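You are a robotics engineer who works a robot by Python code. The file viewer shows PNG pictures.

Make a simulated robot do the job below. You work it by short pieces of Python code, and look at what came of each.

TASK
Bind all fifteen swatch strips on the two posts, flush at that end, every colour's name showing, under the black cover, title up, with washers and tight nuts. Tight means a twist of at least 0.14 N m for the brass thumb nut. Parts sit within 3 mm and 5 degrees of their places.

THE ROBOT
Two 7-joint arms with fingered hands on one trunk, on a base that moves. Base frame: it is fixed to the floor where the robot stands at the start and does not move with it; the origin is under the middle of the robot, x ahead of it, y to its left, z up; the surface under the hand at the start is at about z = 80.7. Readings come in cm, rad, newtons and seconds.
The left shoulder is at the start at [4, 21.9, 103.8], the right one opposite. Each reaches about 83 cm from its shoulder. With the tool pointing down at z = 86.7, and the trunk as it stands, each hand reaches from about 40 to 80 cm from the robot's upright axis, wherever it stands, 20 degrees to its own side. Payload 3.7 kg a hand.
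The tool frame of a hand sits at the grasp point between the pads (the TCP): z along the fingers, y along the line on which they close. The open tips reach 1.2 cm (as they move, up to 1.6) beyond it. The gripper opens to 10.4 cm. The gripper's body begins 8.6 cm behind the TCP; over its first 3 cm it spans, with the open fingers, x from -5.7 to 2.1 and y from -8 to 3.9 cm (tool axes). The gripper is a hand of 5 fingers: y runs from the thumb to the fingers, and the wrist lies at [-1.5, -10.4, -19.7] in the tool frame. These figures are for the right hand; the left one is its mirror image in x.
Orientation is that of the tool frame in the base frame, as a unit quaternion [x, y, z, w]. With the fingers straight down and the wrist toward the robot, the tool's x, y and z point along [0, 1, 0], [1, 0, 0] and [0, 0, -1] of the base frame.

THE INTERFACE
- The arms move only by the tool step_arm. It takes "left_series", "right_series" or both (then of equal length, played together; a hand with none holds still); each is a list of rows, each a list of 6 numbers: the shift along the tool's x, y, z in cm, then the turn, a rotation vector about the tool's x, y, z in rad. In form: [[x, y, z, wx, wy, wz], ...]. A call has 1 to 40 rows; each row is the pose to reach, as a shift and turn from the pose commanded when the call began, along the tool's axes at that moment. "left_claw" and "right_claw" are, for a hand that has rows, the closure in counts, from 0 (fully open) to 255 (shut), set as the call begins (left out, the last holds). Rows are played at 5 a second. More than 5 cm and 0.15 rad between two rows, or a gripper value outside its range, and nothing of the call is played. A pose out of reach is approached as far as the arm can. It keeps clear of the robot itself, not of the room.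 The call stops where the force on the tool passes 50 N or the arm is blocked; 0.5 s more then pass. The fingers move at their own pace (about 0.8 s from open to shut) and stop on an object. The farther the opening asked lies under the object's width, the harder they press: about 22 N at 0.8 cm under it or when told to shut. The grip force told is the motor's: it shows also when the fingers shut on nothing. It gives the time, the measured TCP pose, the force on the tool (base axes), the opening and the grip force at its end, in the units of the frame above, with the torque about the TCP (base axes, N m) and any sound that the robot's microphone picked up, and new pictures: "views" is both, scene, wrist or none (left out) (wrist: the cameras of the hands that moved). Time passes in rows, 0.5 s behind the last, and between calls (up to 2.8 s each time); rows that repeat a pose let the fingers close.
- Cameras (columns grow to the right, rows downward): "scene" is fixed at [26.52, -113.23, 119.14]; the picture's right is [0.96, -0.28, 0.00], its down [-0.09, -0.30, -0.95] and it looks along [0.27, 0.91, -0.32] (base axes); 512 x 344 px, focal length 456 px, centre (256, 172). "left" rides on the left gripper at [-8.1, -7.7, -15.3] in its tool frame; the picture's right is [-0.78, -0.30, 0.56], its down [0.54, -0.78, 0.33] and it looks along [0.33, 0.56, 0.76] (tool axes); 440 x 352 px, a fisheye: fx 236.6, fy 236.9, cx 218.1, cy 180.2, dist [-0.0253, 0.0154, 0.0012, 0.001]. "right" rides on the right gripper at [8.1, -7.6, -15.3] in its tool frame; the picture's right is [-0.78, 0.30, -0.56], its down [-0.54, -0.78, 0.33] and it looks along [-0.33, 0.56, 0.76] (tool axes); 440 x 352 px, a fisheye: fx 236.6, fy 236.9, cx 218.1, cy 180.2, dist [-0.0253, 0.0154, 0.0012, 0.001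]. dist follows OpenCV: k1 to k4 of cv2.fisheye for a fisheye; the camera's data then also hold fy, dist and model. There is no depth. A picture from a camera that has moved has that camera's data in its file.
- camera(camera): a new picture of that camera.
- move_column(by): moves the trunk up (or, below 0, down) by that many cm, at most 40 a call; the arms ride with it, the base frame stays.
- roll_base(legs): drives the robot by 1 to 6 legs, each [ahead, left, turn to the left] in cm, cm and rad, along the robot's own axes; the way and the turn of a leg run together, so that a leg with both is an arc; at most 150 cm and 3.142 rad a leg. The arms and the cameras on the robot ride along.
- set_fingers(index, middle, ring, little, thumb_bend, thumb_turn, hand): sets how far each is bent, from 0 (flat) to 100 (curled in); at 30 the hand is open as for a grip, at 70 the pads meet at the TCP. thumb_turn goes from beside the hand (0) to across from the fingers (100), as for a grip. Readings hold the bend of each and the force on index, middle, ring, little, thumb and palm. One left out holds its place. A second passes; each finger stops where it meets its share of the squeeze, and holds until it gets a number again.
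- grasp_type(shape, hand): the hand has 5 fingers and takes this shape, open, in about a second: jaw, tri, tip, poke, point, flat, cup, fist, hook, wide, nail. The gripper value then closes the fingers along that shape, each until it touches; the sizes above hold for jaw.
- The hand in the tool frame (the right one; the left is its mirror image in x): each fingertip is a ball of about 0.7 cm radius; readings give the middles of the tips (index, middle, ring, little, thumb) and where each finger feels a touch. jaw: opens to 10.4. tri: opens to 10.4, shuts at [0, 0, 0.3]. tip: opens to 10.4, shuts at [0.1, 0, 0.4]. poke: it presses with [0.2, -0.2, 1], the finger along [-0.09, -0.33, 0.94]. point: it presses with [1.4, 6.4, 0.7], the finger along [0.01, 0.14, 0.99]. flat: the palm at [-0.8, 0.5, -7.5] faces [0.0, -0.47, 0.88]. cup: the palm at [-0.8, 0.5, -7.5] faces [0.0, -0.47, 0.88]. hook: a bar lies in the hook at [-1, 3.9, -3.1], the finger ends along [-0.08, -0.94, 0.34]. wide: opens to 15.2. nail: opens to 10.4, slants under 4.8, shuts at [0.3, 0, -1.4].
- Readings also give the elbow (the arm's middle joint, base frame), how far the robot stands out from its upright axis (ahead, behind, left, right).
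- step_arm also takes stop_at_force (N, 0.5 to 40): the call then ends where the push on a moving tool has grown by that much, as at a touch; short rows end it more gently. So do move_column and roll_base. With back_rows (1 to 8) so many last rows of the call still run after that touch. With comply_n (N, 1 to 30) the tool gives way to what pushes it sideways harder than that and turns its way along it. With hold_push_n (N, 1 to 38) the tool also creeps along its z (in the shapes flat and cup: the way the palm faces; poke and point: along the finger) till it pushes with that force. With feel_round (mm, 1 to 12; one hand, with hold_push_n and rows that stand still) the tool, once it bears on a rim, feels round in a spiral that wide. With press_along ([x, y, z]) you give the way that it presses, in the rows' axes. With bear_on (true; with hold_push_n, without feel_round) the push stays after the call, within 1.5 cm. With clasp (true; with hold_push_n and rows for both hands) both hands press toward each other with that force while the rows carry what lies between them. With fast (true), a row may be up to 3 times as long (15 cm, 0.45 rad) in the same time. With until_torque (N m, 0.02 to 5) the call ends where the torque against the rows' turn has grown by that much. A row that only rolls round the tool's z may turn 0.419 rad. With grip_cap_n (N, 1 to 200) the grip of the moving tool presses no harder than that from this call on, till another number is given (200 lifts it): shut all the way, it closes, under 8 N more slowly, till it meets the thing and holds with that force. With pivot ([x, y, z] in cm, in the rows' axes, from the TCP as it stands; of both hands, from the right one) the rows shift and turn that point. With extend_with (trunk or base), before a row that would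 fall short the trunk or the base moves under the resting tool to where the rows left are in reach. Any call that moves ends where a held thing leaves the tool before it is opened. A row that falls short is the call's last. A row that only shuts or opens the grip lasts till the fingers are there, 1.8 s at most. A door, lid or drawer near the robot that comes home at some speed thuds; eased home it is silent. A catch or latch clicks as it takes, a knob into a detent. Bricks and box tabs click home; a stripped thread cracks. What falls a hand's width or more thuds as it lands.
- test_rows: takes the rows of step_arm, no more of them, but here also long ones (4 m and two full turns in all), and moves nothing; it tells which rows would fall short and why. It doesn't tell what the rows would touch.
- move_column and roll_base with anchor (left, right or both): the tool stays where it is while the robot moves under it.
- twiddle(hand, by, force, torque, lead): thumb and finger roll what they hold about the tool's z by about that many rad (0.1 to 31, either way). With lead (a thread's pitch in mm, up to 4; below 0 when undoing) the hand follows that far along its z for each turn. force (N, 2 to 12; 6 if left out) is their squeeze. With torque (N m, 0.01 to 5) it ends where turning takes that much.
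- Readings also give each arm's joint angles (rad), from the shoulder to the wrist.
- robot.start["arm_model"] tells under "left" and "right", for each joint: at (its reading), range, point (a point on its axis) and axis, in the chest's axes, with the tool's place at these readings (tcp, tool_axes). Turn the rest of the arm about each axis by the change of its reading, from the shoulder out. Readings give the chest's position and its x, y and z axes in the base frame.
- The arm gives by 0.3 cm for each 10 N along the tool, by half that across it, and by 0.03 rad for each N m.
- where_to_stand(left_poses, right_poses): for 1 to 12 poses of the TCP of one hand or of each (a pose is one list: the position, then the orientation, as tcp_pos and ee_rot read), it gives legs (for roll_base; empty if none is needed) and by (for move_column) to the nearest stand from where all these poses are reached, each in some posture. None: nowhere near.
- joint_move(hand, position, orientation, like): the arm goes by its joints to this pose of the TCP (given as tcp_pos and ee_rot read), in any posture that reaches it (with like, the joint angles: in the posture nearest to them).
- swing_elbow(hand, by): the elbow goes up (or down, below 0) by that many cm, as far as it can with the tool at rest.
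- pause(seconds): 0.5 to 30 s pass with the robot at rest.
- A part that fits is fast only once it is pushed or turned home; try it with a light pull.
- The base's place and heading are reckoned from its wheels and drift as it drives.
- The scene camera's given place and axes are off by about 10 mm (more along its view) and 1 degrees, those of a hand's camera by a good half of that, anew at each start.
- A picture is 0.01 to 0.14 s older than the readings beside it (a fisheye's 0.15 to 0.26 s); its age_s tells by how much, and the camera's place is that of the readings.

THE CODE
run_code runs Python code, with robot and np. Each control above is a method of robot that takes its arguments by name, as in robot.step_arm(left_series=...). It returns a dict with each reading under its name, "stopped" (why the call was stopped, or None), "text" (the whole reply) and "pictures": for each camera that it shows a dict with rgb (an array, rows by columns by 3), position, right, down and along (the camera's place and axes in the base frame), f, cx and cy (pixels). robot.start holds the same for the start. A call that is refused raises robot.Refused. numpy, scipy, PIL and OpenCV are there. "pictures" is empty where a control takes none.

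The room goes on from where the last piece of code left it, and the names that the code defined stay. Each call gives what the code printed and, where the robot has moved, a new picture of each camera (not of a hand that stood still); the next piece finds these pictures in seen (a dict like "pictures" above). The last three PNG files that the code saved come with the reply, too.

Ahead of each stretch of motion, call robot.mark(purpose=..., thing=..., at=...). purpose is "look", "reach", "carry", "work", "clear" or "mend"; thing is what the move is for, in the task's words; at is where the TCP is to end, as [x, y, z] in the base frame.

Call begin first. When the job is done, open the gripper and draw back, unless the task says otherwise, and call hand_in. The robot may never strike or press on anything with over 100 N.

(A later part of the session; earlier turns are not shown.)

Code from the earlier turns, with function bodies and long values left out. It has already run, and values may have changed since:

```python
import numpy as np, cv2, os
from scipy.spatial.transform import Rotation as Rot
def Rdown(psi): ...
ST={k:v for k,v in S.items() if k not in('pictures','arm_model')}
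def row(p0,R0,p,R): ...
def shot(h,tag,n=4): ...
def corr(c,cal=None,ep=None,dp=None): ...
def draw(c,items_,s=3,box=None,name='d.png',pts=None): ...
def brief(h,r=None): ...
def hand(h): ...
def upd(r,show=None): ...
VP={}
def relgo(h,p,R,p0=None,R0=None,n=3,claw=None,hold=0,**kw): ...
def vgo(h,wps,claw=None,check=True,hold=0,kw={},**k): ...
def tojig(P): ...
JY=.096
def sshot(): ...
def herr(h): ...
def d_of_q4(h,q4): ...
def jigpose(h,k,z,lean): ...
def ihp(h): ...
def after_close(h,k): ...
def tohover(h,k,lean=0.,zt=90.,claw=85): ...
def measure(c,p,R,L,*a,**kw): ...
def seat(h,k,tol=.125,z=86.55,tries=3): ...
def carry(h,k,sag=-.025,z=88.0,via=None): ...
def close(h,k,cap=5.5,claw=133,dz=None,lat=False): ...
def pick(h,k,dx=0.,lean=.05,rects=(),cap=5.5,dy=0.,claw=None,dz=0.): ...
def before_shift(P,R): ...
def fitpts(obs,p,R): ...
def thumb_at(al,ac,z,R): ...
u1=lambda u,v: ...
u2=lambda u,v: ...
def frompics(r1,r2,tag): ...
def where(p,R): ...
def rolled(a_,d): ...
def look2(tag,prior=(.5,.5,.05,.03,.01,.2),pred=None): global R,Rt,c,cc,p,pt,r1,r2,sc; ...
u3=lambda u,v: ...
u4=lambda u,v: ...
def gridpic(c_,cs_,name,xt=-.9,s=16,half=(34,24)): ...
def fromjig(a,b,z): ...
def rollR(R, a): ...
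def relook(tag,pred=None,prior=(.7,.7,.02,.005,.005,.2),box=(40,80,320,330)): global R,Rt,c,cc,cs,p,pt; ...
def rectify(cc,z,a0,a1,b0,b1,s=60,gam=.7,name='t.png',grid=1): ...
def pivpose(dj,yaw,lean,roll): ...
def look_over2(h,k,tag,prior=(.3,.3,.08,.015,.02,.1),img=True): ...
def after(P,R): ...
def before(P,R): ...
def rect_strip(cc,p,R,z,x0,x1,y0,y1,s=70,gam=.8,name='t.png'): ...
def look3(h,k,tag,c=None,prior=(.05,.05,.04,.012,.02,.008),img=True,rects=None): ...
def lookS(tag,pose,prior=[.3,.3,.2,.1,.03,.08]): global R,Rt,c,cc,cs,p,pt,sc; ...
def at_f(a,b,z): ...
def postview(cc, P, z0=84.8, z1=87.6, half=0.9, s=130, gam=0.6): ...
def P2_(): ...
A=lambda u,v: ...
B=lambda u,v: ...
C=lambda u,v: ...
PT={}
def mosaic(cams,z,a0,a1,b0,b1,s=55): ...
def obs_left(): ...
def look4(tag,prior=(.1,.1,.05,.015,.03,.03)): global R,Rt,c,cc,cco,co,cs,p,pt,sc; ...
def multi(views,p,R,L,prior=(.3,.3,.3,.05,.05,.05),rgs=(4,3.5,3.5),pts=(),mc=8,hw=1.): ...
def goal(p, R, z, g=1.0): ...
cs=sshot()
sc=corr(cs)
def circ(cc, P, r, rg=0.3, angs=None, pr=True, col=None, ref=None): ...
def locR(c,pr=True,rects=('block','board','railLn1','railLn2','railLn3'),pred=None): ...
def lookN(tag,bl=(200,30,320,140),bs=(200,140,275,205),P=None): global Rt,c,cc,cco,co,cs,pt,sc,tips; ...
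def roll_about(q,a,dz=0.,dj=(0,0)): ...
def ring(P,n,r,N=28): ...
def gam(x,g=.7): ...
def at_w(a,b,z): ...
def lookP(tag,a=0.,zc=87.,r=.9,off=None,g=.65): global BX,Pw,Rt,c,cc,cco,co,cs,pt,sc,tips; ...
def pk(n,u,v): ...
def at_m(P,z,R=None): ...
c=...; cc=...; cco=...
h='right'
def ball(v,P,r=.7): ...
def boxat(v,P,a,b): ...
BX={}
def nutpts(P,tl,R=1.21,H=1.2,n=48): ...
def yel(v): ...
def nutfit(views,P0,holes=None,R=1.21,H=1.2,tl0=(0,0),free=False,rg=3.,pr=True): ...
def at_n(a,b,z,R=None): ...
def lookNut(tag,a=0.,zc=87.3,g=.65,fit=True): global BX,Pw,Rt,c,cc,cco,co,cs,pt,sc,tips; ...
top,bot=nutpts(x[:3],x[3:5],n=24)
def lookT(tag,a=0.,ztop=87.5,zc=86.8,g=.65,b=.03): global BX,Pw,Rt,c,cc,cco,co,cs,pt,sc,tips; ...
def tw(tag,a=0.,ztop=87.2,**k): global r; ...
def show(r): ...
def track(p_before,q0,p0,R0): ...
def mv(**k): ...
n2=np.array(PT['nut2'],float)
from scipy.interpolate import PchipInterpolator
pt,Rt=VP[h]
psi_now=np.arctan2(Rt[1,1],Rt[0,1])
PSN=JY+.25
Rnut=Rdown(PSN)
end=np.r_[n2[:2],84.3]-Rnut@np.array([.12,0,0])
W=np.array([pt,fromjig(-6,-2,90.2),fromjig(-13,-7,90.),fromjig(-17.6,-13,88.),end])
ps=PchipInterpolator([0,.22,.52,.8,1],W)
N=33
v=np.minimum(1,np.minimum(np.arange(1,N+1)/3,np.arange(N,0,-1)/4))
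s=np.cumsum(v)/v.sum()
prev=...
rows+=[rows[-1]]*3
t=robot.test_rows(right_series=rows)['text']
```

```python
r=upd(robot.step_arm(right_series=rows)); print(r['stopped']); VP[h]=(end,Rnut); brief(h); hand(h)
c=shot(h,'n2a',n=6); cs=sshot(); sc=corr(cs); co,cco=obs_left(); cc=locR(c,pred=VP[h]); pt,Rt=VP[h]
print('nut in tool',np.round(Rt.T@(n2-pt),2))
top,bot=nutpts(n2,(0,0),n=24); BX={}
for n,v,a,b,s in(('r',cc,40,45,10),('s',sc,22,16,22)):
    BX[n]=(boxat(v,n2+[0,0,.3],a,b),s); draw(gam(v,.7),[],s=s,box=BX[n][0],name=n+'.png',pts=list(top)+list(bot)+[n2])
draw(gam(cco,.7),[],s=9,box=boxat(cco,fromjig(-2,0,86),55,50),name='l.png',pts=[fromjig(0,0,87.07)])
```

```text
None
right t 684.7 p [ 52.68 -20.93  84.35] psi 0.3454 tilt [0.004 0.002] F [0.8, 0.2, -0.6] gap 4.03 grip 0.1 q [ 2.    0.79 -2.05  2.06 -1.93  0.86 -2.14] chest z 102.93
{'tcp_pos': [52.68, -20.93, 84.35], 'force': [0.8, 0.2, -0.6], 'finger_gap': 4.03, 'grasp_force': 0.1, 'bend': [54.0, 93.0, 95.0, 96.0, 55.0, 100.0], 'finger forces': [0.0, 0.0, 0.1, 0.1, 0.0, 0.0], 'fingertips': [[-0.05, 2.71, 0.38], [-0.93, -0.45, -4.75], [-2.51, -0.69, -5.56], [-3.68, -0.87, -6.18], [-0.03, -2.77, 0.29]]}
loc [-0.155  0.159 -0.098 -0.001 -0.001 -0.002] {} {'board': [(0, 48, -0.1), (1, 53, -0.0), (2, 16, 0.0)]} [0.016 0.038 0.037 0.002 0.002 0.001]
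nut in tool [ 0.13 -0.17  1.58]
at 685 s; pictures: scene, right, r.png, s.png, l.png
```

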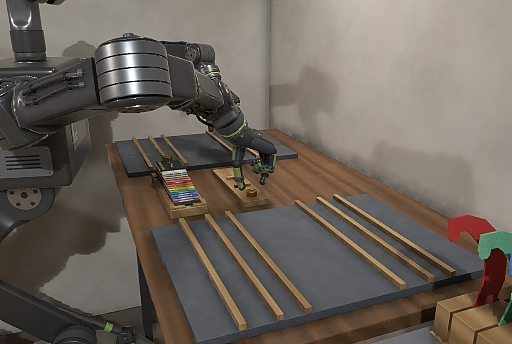

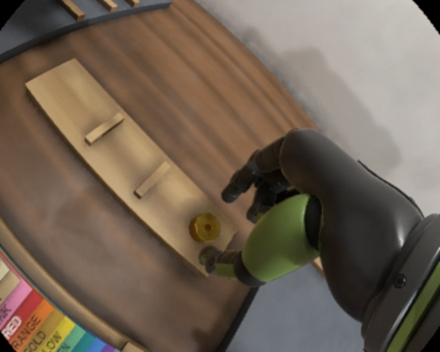

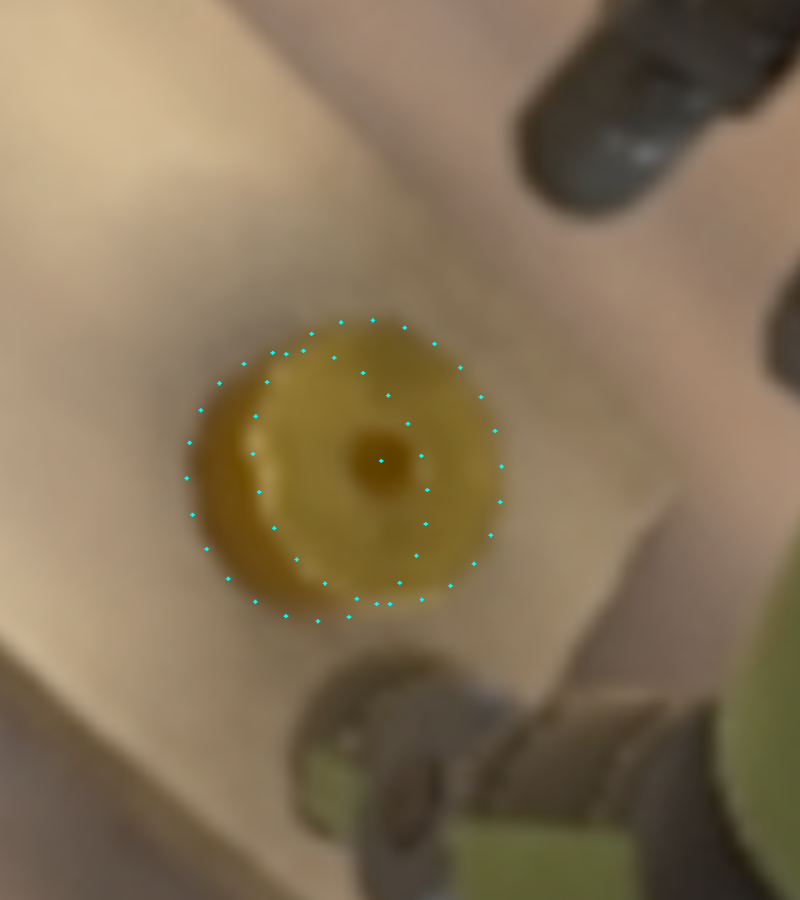

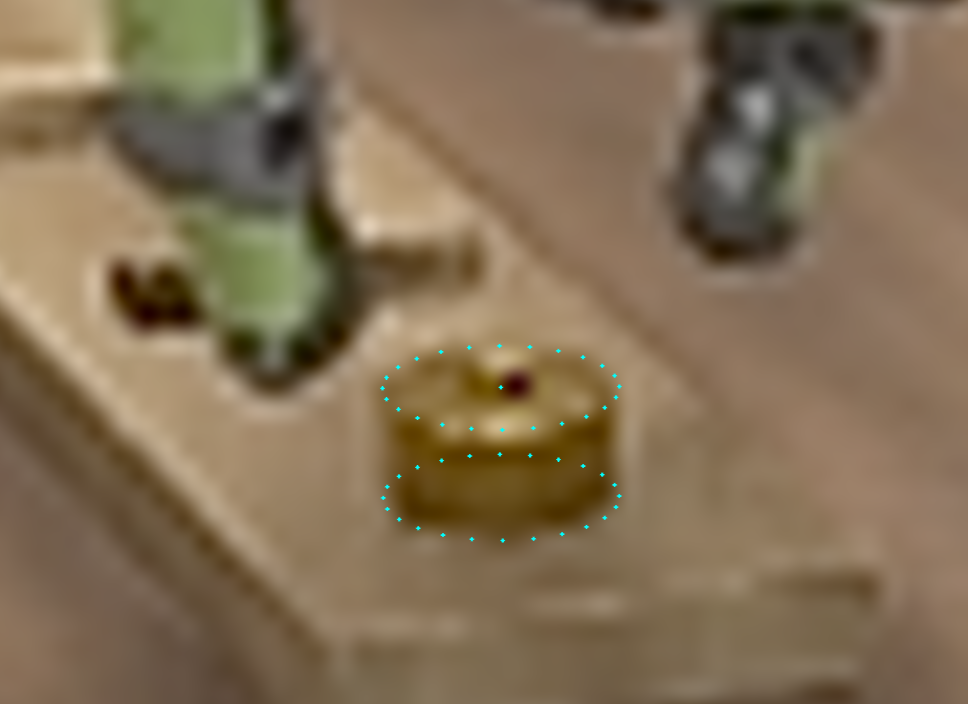

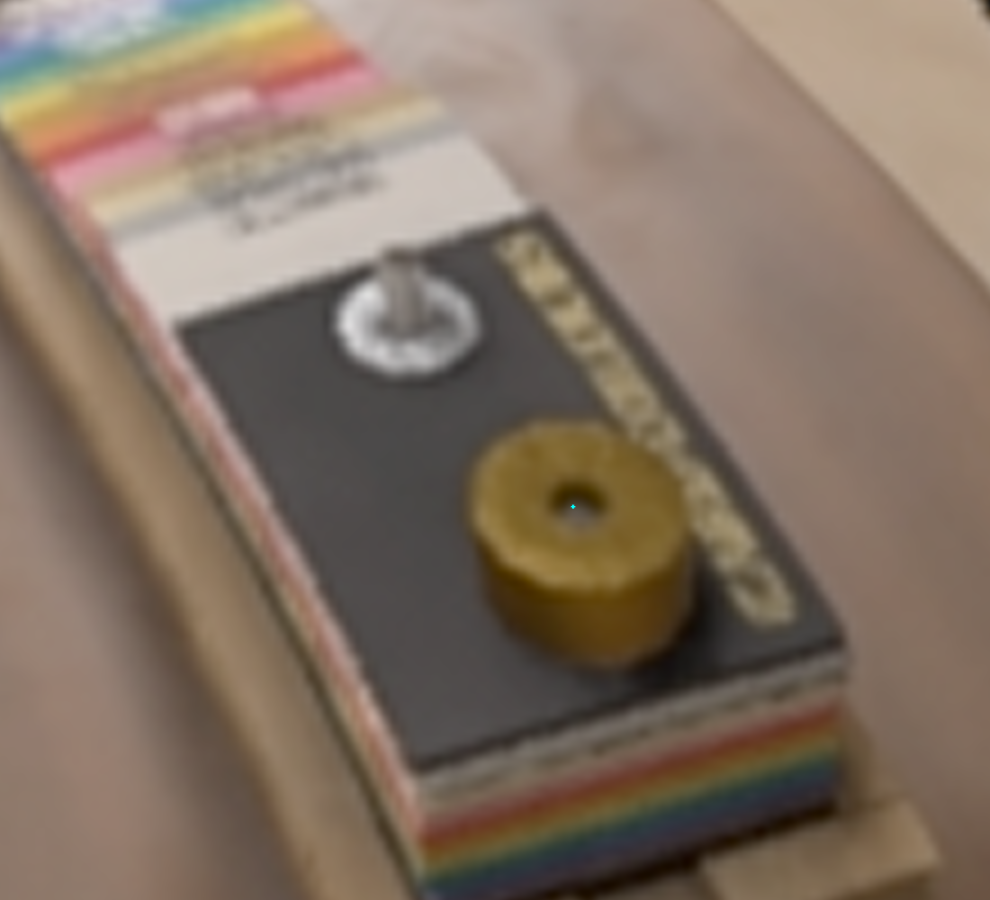

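```python
cco_free=cco; sc_free=sc
lat=np.array([-.02,-.14,0]); rows=[]
for z in (.4,.9,1.3,1.55,1.7,1.8,1.9,2.0,2.1,2.2):
    rows.append([float(x) for x in np.r_[lat*min(1,z/.9)+[0,0,z],0,0,0]])
last=np.array(rows[-1]); rows+=[[float(x) for x in last-[0,0,.05,0,0,0]]]*2
r=mv(right_series=rows,stop_at_force=1.5,back_rows=2)
print('VP z',VP[h][0][2])
r=mv(right_series=[[0,0,0,0,0,0]]*3,right_claw=255,grip_cap_n=5)
ff=ST['right_finger forces']
if ff[0]>2 and ff[4]>2 and 1.9<ST['right_finger_gap']<2.7:
    robot.mark(purpose='carry',thing='second brass thumb nut',at=[float(x) for x in fromjig(-4.79,0,87.6)])
    pt,Rt=VP[h]; r=relgo(h,pt+[0,0,2.5],Rt,n=4,hold=3); hand(h)
c=shot(h,'n2b',n=6); cs=sshot(); sc=corr(cs); co,cco=obs_left(); cc=locR(c,pred=VP[h]); pt,Rt=VP[h]
P=pt+Rt@np.array([.16,-.04,-.3]); top,bot=nutpts(P,(0,0),n=24)
for n,v,a,b,s in(('r',cc,32,40,12),('l',cco,22,20,22),('s',sc,18,13,28)):
    BX[n]=(boxat(v,pt+[0,0,-.4],a,b),s); draw(gam(v,.7),[],s=s,box=BX[n][0],name=n+'.png',pts=list(top)+list(bot)+[P])
```

```text
t: 687.5
right_tcp_pos: [52.51, -21.13, 82.78]
right_ee_rot: [0.575, 0.818, 0.001, -0.002]
right_force: [0.0, 0.7, 0.4]
right_torque: [0.03, 0.02, 0.0]
right_finger_gap: 4.03
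right_grasp_force: 0.0
right_finger forces: [0.3, 0.0, 0.1, 0.1, 0.1, 0.0]
right_fingertips: [[-0.05, 2.71, 0.38], [-0.93, -0.45, -4.75], [-2.51, -0.69, -5.56], [-3.68, -0.87, -6.18], [-0.03, -2.77, 0.29]]
right_touch: [[0.31, 2.92, 1.23], -, -, -, -]
right_joint angles: [1.976, 0.787, -2.082, 2.066, -1.995, 0.831, -2.094]
right joints allow a turn about the tool's z of: [5.76, -0.349]
a touch in row 9; it went on from row 11
stops so far: 3
turned [0. 0. 0.]
VP z 82.63672509265737
t: 690.0
right_tcp_pos: [52.61, -20.86, 82.68]
right_ee_rot: [0.575, 0.818, 0.001, -0.002]
right_force: [-0.5, -1.0, -0.2]
right_mean force: [0.08, 0.06, 1.17]
right_torque: [0.0, 0.02, -0.02]
right_finger_gap: 1.65
right_grasp_force: 4.9
right_finger forces: [6.2, 0.1, 0.0, 0.1, 5.5, 0.0]
right_fingertips: [[0.0, 1.64, 0.36], [-0.91, -0.33, -5.71], [-2.51, -0.44, -6.38], [-3.71, -0.67, -6.9], [-0.02, -1.82, 0.37]]
right_touch: [[-0.03, 1.2, 0.55], -, -, -, [0.11, -1.29, 0.36]]
right_joint angles: [1.977, 0.785, -2.08, 2.063, -1.991, 0.833, -2.094]
right joints allow a turn about the tool's z of: [5.76, -0.349]
stops so far: 3
turned [0. 0. 0.]
loc [-0.33   0.056 -0.088 -0.001  0.    -0.003] {} {'board': [(0, 44, 0.0), (1, 51, 0.1), (2, 16, -0.1)]} [0.017 0.038 0.035 0.002 0.002 0.001]
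at 690 s; pictures: scene, right, r.png, l.png, s.png
```

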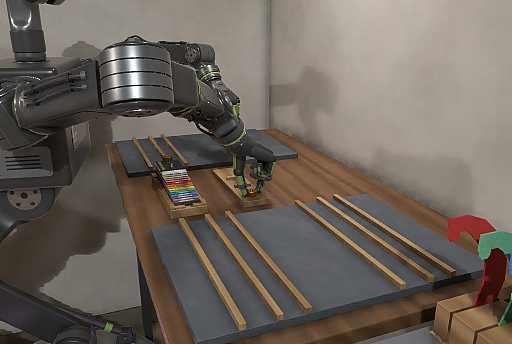

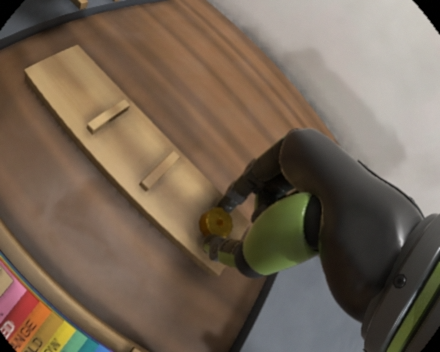

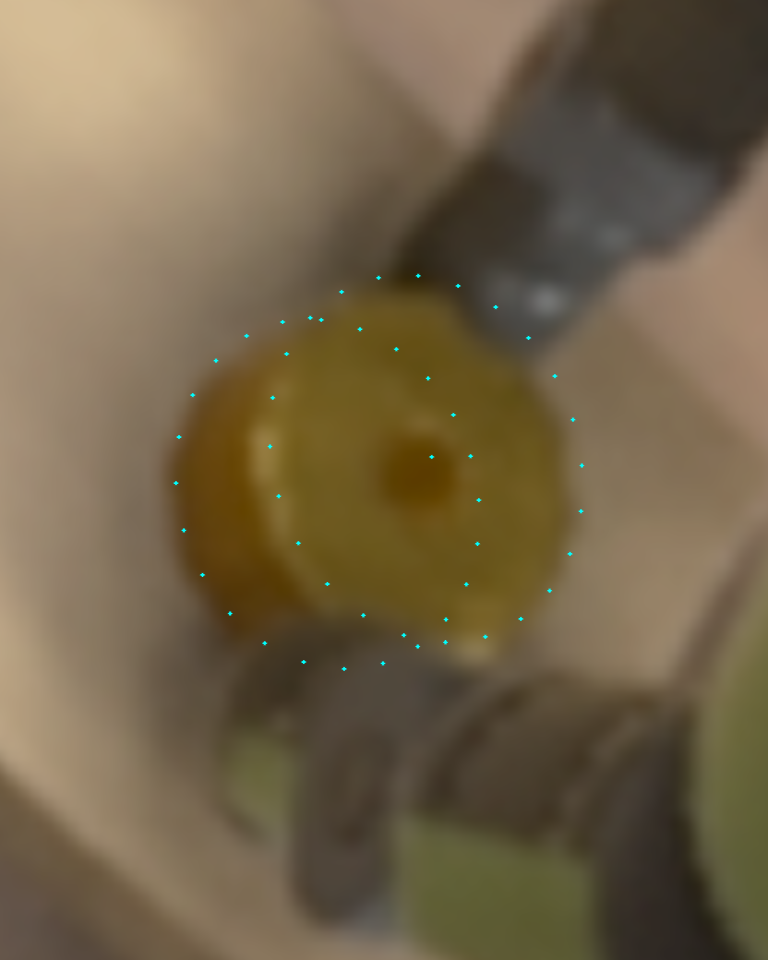

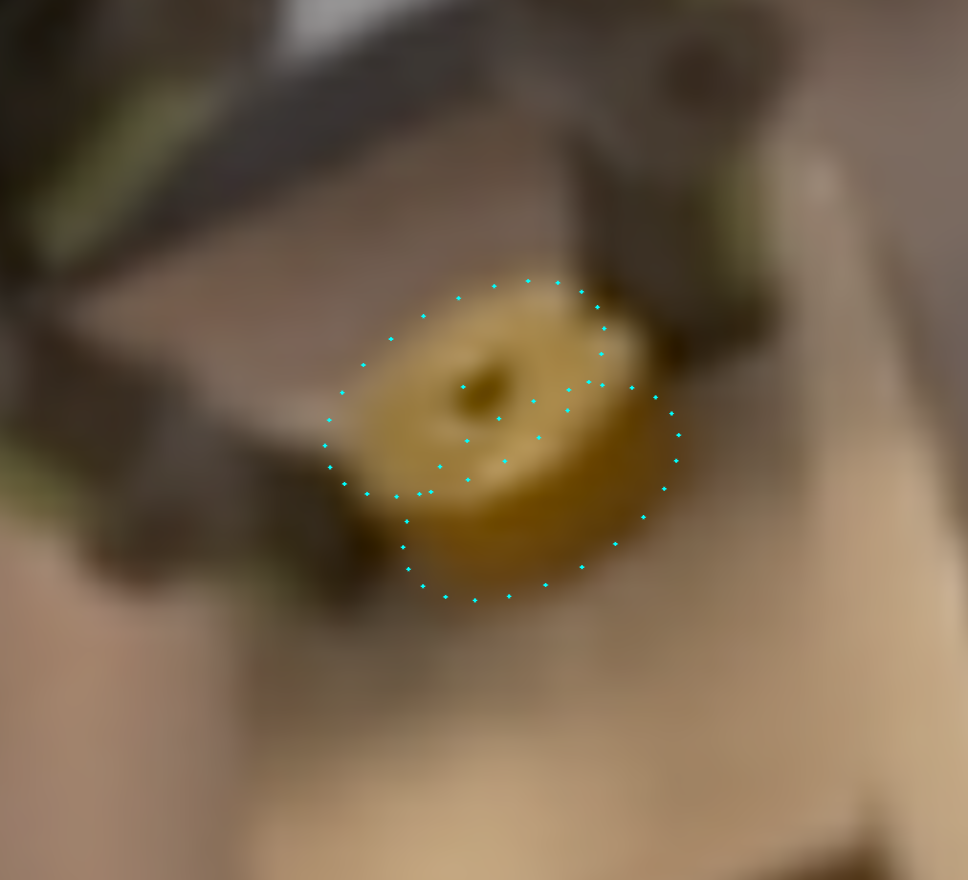

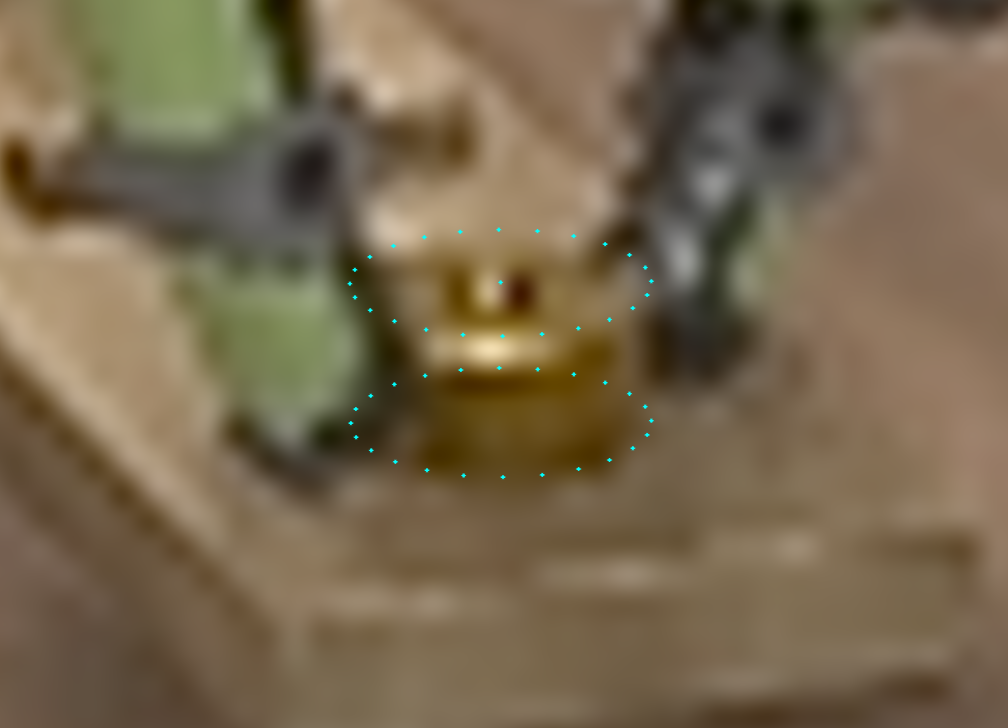

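```python
NH=np.array([.17,-.1,-.22])
robot.mark(purpose='carry',thing='second brass thumb nut',at=[float(x) for x in fromjig(-4.79,0,87.6)])
pt,Rt=VP[h]
r=vgo(h,[(pt+[0,0,1.6],Rnut),(at_n(-14.5,-11.5,88.),Rnut),(at_n(-6,-3,89.5),Rnut),(at_n(-4.79,-.3,89.3),Rnut),(at_n(-4.79,.03,88.65),Rnut)],hold=3); hand(h)
lookNut('n2c',a=-4.79)
```

```text
right t 692.5 p [36.38 -8.86 88.52] psi 0.3454 tilt [0.004 0.002] F [0.5, -0.5, 0.9] gap 1.66 grip 5.3 q [ 2.18  0.44 -1.83  2.5  -1.9   1.18 -1.39] chest z 102.97
{'tcp_pos': [36.38, -8.86, 88.52], 'force': [0.5, -0.5, 0.9], 'finger_gap': 1.66, 'grasp_force': 5.3, 'bend': [62.0, 99.0, 100.0, 100.0, 63.0, 100.0], 'finger forces': [5.2, 0.0, 0.1, 0.0, 5.2, 0.0], 'fingertips': [[0.0, 1.64, 0.36], [-0.91, -0.33, -5.71], [-2.51, -0.44, -6.38], [-3.71, -0.67, -6.9], [-0.02, -1.82, 0.37]], 'touch': [[0.0, 1.18, 0.4], None, None, None, [0.09, -1.19, 0.3]]}
loc [-0.275  0.247 -0.151 -0.    -0.    -0.002] {} {'block': [(0, 4, 1.2), (2, 14, 0.2), (3, 11, -0.2)], 'board': [(0, 15, 0.1), (1, 13, 0.6), (2, 16, -0.3)], 'railLn1': [(0, 37, -0.1)], 'railLn2': [(0, 50, 0.1)], 'railLn3': [(0, 58, 0.0)]} [0.021 0.015 0.022 0.001 0.001 0.001]
nut top by tool (jig, from post) [ 0.064 -0.024 88.611] tilt [ 0.0014  0.0034 -0.2474]
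at 693 s; pictures: scene, right, r.png, l.png, s.png
```

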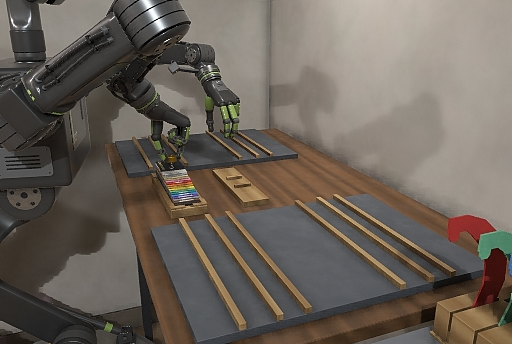

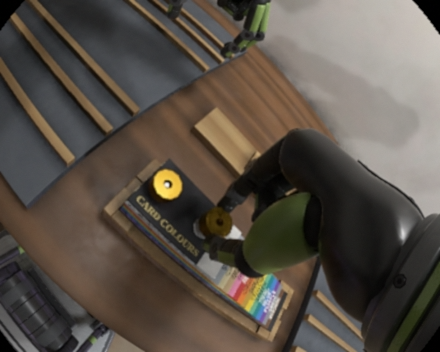

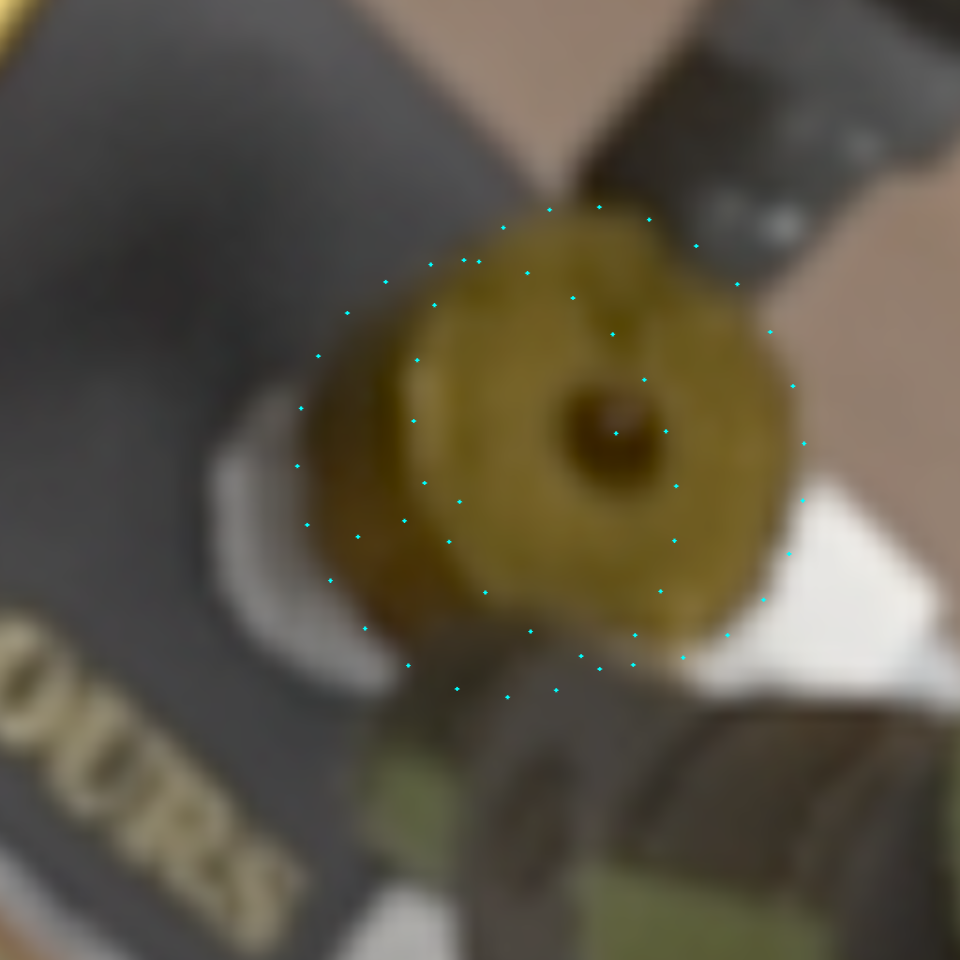

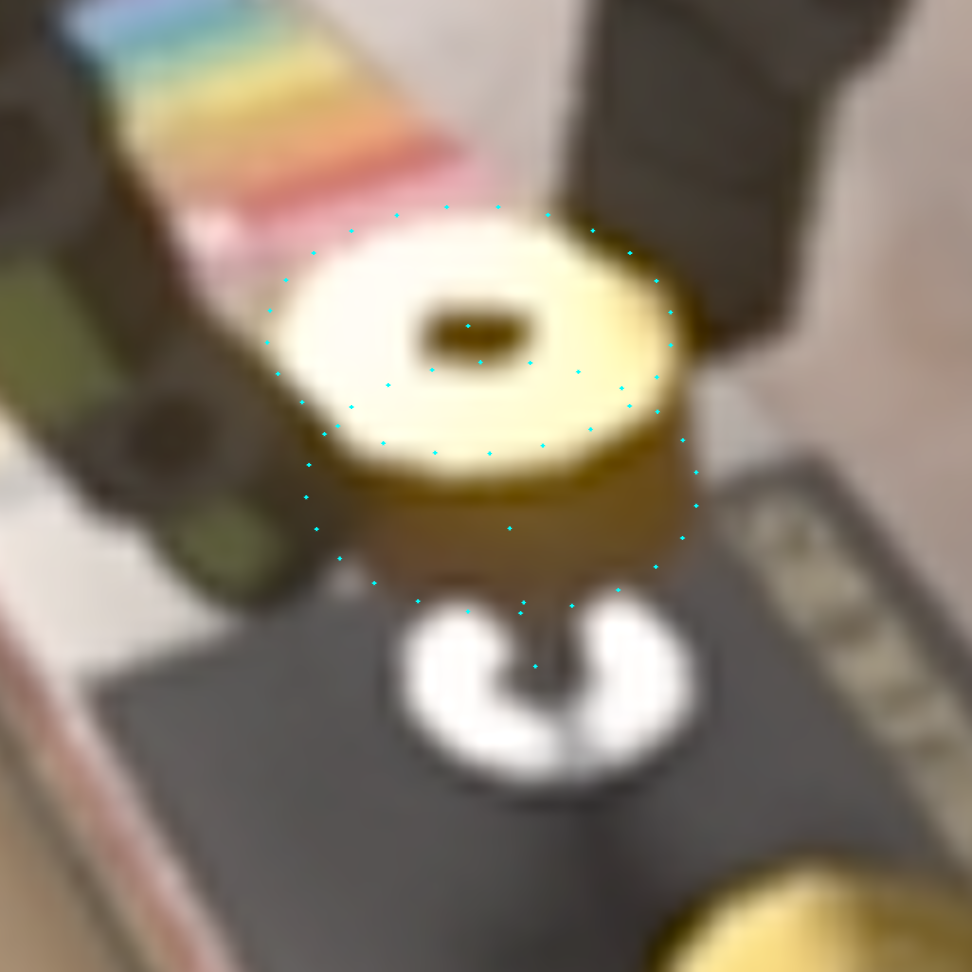

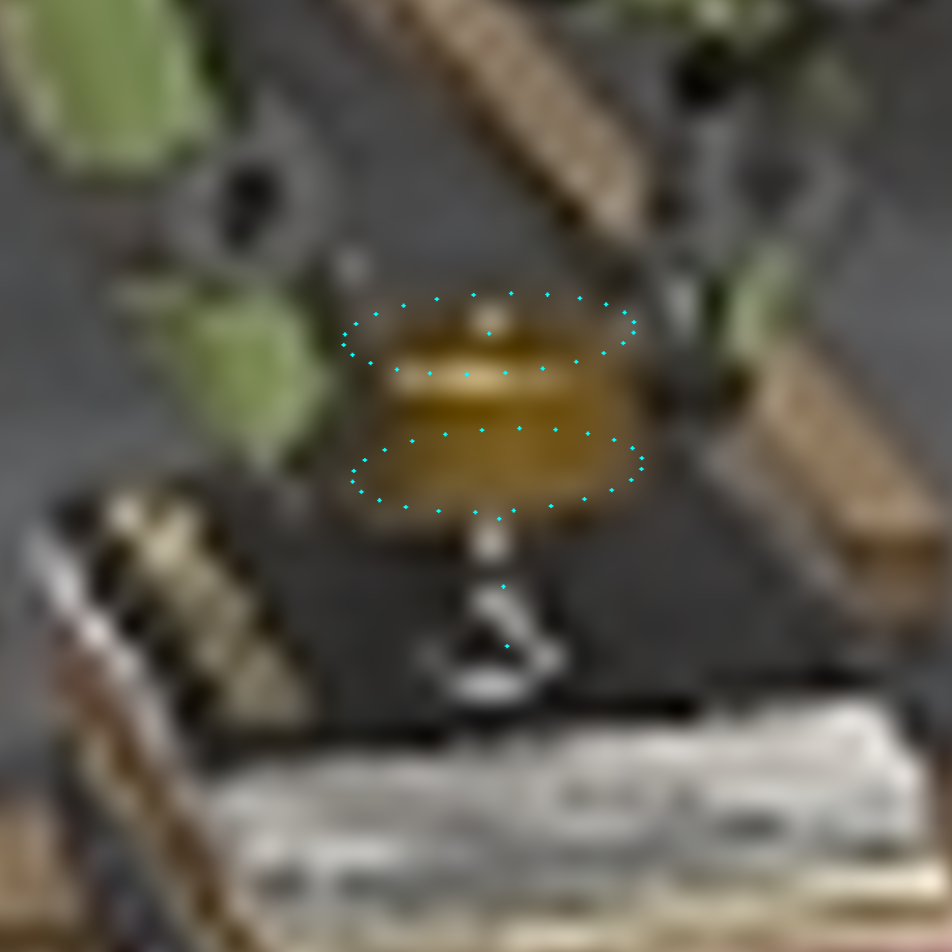

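```python
pt,Rt=VP[h]
dl=Rt.T@(fromjig(-.02,.08,0)-fromjig(0,0,0)); dv=Rt.T@np.array([0,0,-1.])
rows=[[float(x) for x in np.r_[dl+dv*z,0,0,0]] for z in (.08,.2,.32,.44,.56,.68,.8,.9,1.0,1.1,1.2)]
rows+=[rows[-1]]*2
r=mv(right_series=rows,stop_at_force=2.5)
lookT('n2d',a=-4.79,ztop=87.55,zc=87.,b=.06)
```

```text
STOPPED: stopped in row 8 (right hand): the force on the tool changed by as much as was asked; the commanded pose now lies on the row's line, as far along as the tool got
t: 694.7
right_tcp_pos: [36.24, -8.64, 88.01]
right_ee_rot: [0.575, 0.818, 0.001, -0.002]
right_force: [0.5, -0.2, 1.8]
right_torque: [-0.03, 0.05, 0.0]
right_finger_gap: 1.42
right_grasp_force: 4.6
right_finger forces: [3.7, 0.0, 0.0, 0.0, 4.4, 0.0]
right_fingertips: [[0.13, 1.28, 0.36], [-0.91, -0.33, -5.71], [-2.51, -0.44, -6.38], [-3.64, -0.63, -6.89], [-0.02, -1.5, 0.36]]
right_touch: [[0.02, 1.1, 0.39], -, -, -, [-0.02, -1.21, 0.38]]
right_joint angles: [2.164, 0.429, -1.838, 2.501, -1.927, 1.189, -1.374]
right joints allow a turn about the tool's z of: [6.283, -0.873]
stops so far: 3
stopped in row 8 (right hand): the force on the tool changed by as much as was asked; the commanded pose now lies on the row's line, as far along as the tool got
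turned [0. 0. 0.]
tcp z 87.83 nut top in tool [ 0.03 -0.15  0.28] tilt [ 0.0035  0.0039 -0.2464]
at 695 s; pictures: scene, right, r.png, l.png, s.png
```

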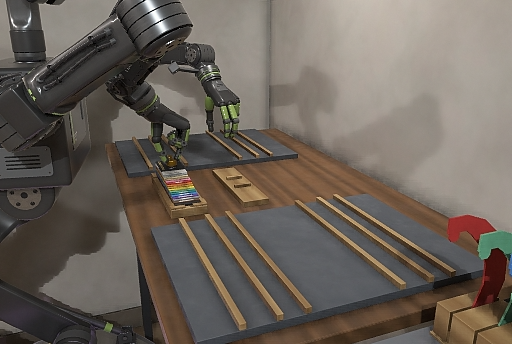

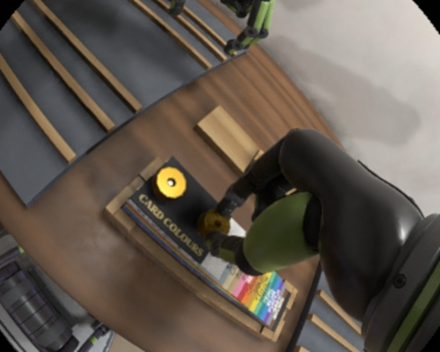

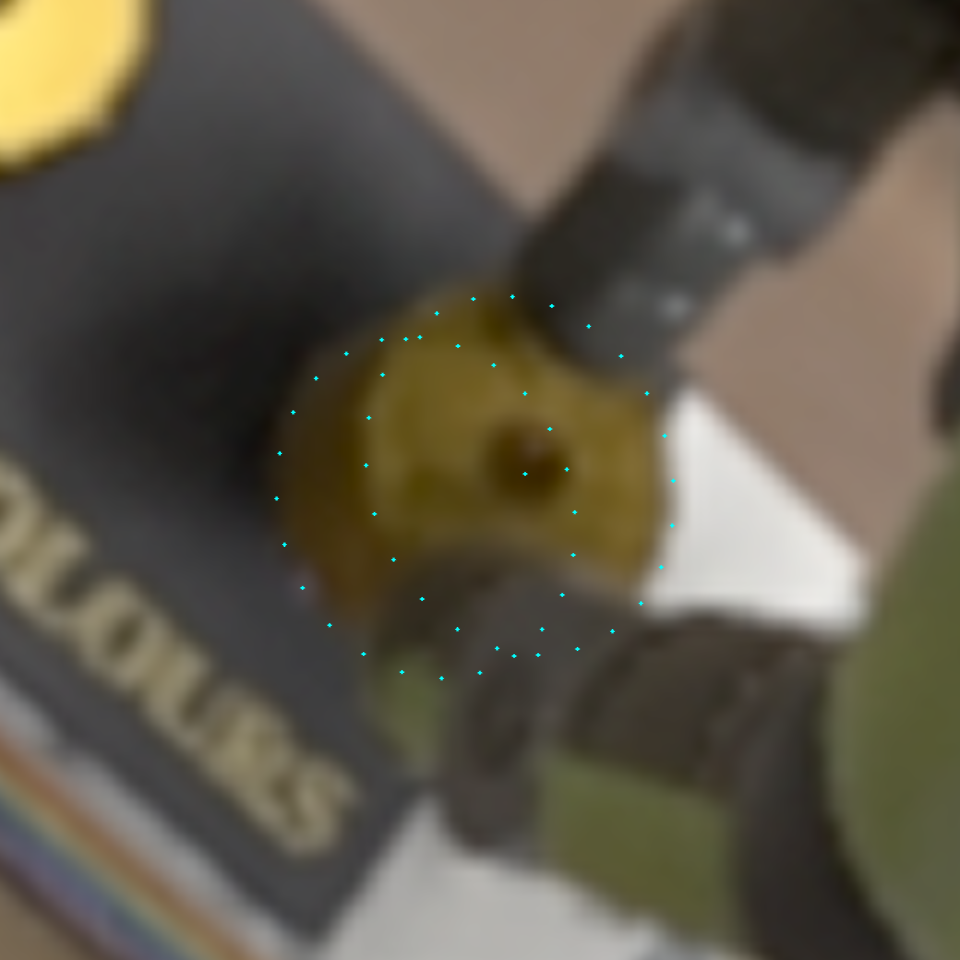

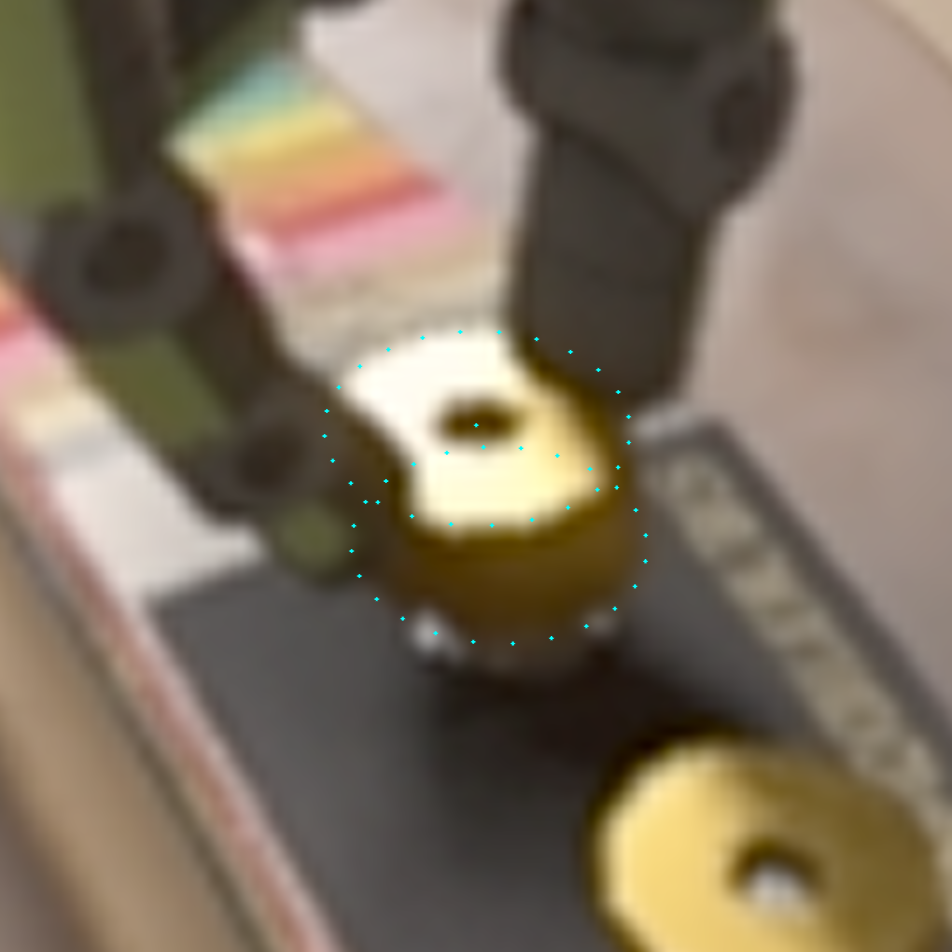

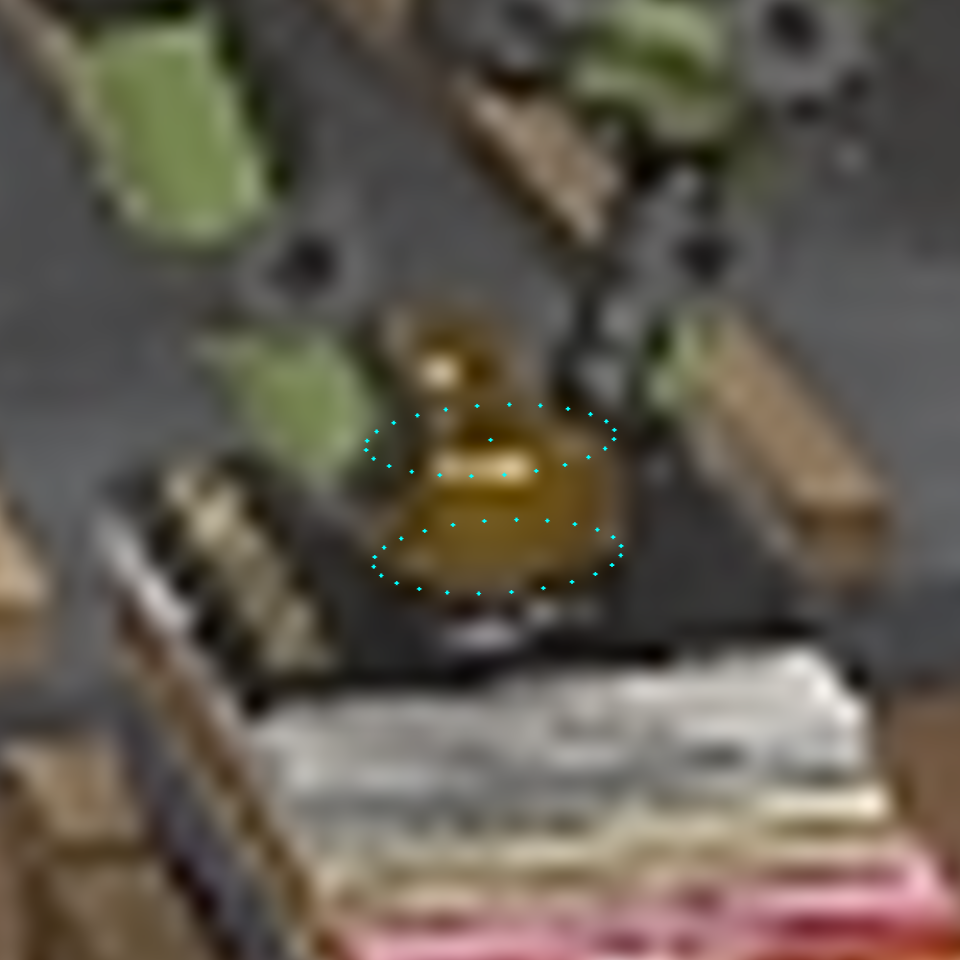

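```python
pt,Rt=VP[h]
robot.mark(purpose='work',thing='second brass thumb nut',at=[float(x) for x in fromjig(-4.79,0,86.9)])
dz=pt[2]-87.02
rows=[[-.08*a,-.08*a,float(dz*b),0,0,0] for a,b in((.5,0),(1,.1),(1,.5),(1,.85),(1,1),(1,1),(1,1))]
r=mv(right_series=rows,right_claw=180,grip_cap_n=200,stop_at_force=4.)
lookT('n2e',a=-4.79,ztop=87.58,b=.06)
```

```text
t: 697.2
right_tcp_pos: [36.25, -8.7, 87.16]
right_ee_rot: [0.575, 0.818, 0.001, -0.002]
right_force: [0.3, 1.0, 0.4]
right_mean force: [-0.22, 0.08, -0.09]
right_torque: [0.0, 0.02, 0.01]
right_finger_gap: 3.34
right_grasp_force: 0.1
right_finger forces: [0.0, 0.0, 0.0, 0.0, 0.1, 0.1]
right_fingertips: [[0.03, 2.22, 0.4], [-0.91, -0.42, -4.74], [-2.62, -0.75, -5.64], [-3.62, -0.85, -6.23], [-0.01, -2.32, 0.34]]
right_joint angles: [2.142, 0.426, -1.857, 2.512, -1.97, 1.194, -1.353]
right joints allow a turn about the tool's z of: [6.283, -0.873]
stops so far: 3
turned [0. 0. 0.]
tcp z 87.0 nut top in tool [ 0.14 -0.03 -0.58] tilt [ 0.0036  0.0046 -0.2475]
at 697 s; pictures: scene, right, r.png, l.png, s.png
```

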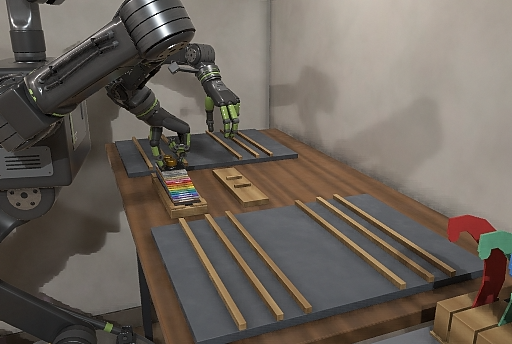

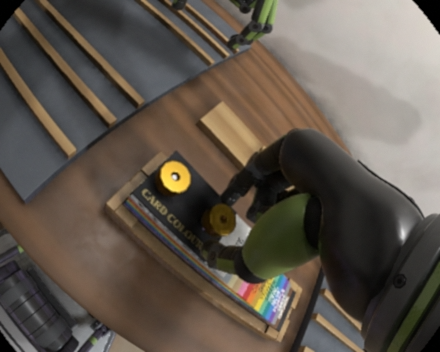

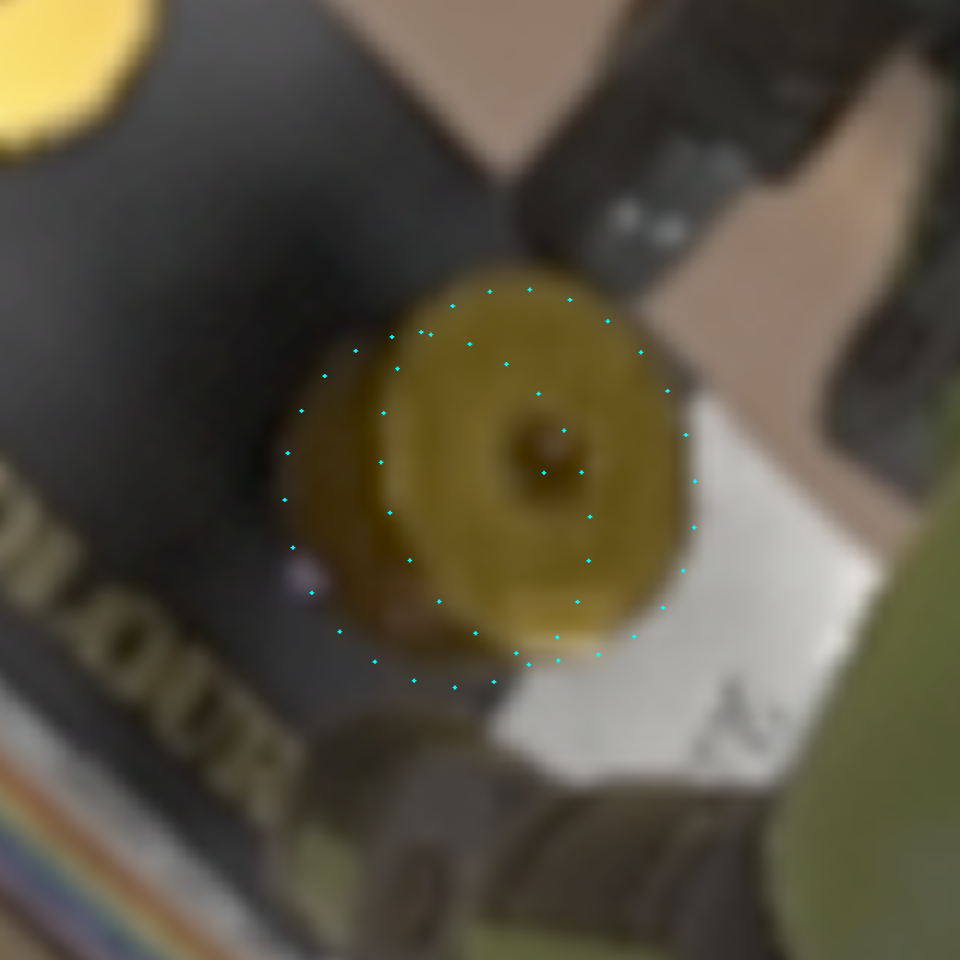

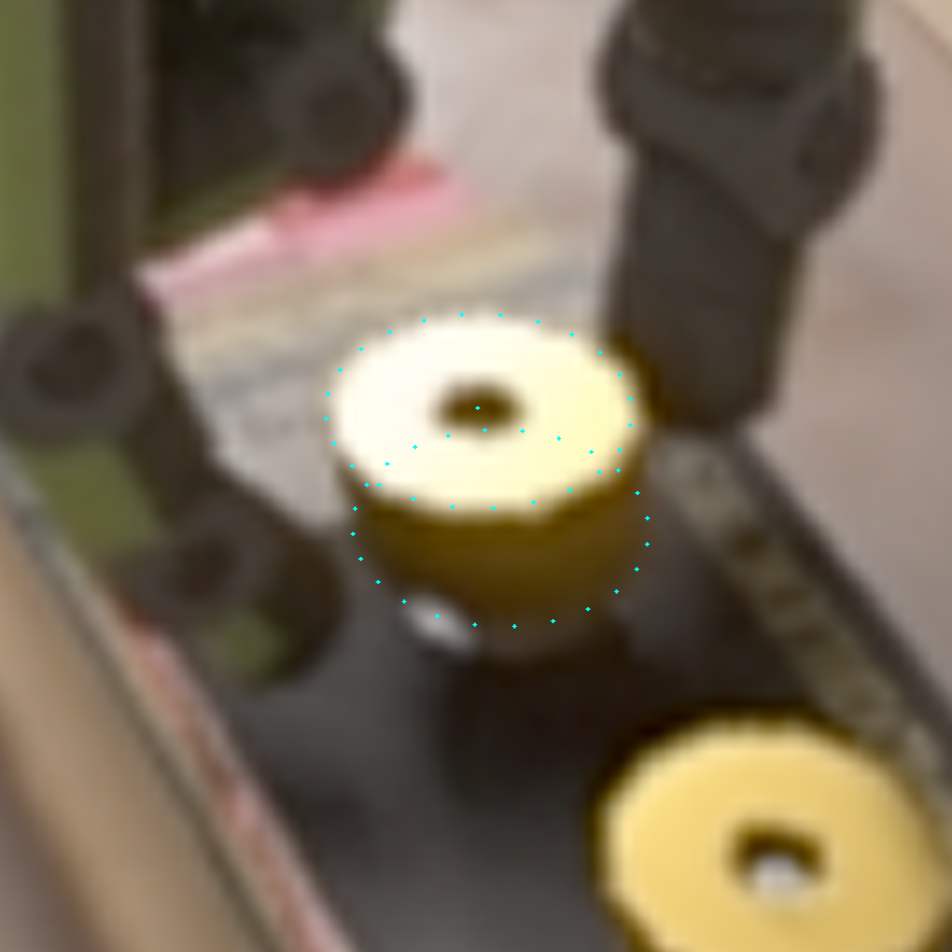

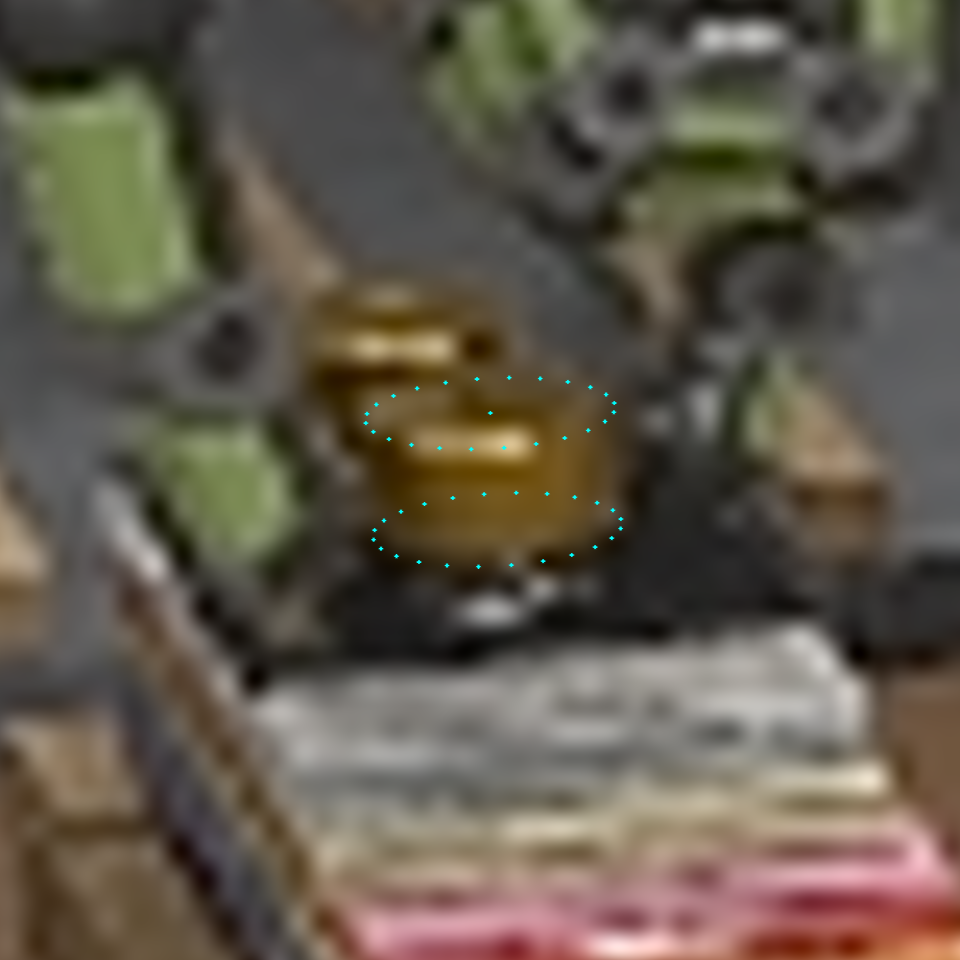

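```python
def tw(tag,a=0.,ztop=87.2,b=.06,**k):
    global r
    p_before=np.array(ST['right_tcp_pos']); p0,R0=VP[h]; q0=Rot.from_quat(ST['right_ee_rot'])
    r=upd(robot.twiddle(hand='right',**k)); show(r); track(p_before,q0,p0,R0)
    lookT(tag,a=a,ztop=ztop,b=b)
tw('n2f',a=-4.79,ztop=87.25,by=18.5,force=6,torque=.07,lead=.45)
```

```text
t: 754.9
right_tcp_pos: [36.13, -8.74, 87.11]
right_ee_rot: [0.575, 0.818, 0.001, -0.002]
right_force: [-0.7, -0.2, 0.5]
right_mean force: [-0.35, -0.05, -0.03]
right_torque: [-0.03, -0.03, 0.03]
right_finger_gap: 2.79
right_grasp_force: 0.1
right_finger forces: [0.0, 0.2, 0.0, 0.0, 0.0, 0.0]
right_fingertips: [[0.77, 2.07, 0.39], [-0.77, -0.4, -5.1], [-2.47, -0.68, -5.72], [-3.66, -0.69, -6.39], [-0.73, -1.92, 0.34]]
right_joint angles: [2.138, 0.424, -1.861, 2.512, -1.977, 1.196, -1.349]
stops so far: 3
fingers rolled: 18.5
strokes: 28
tcp z 86.85 nut top in tool [ 0.16 -0.04 -0.4 ] tilt [ 0.0041  0.0049 -0.2472]
at 755 s; pictures: scene, right, r.png, l.png, s.png
```

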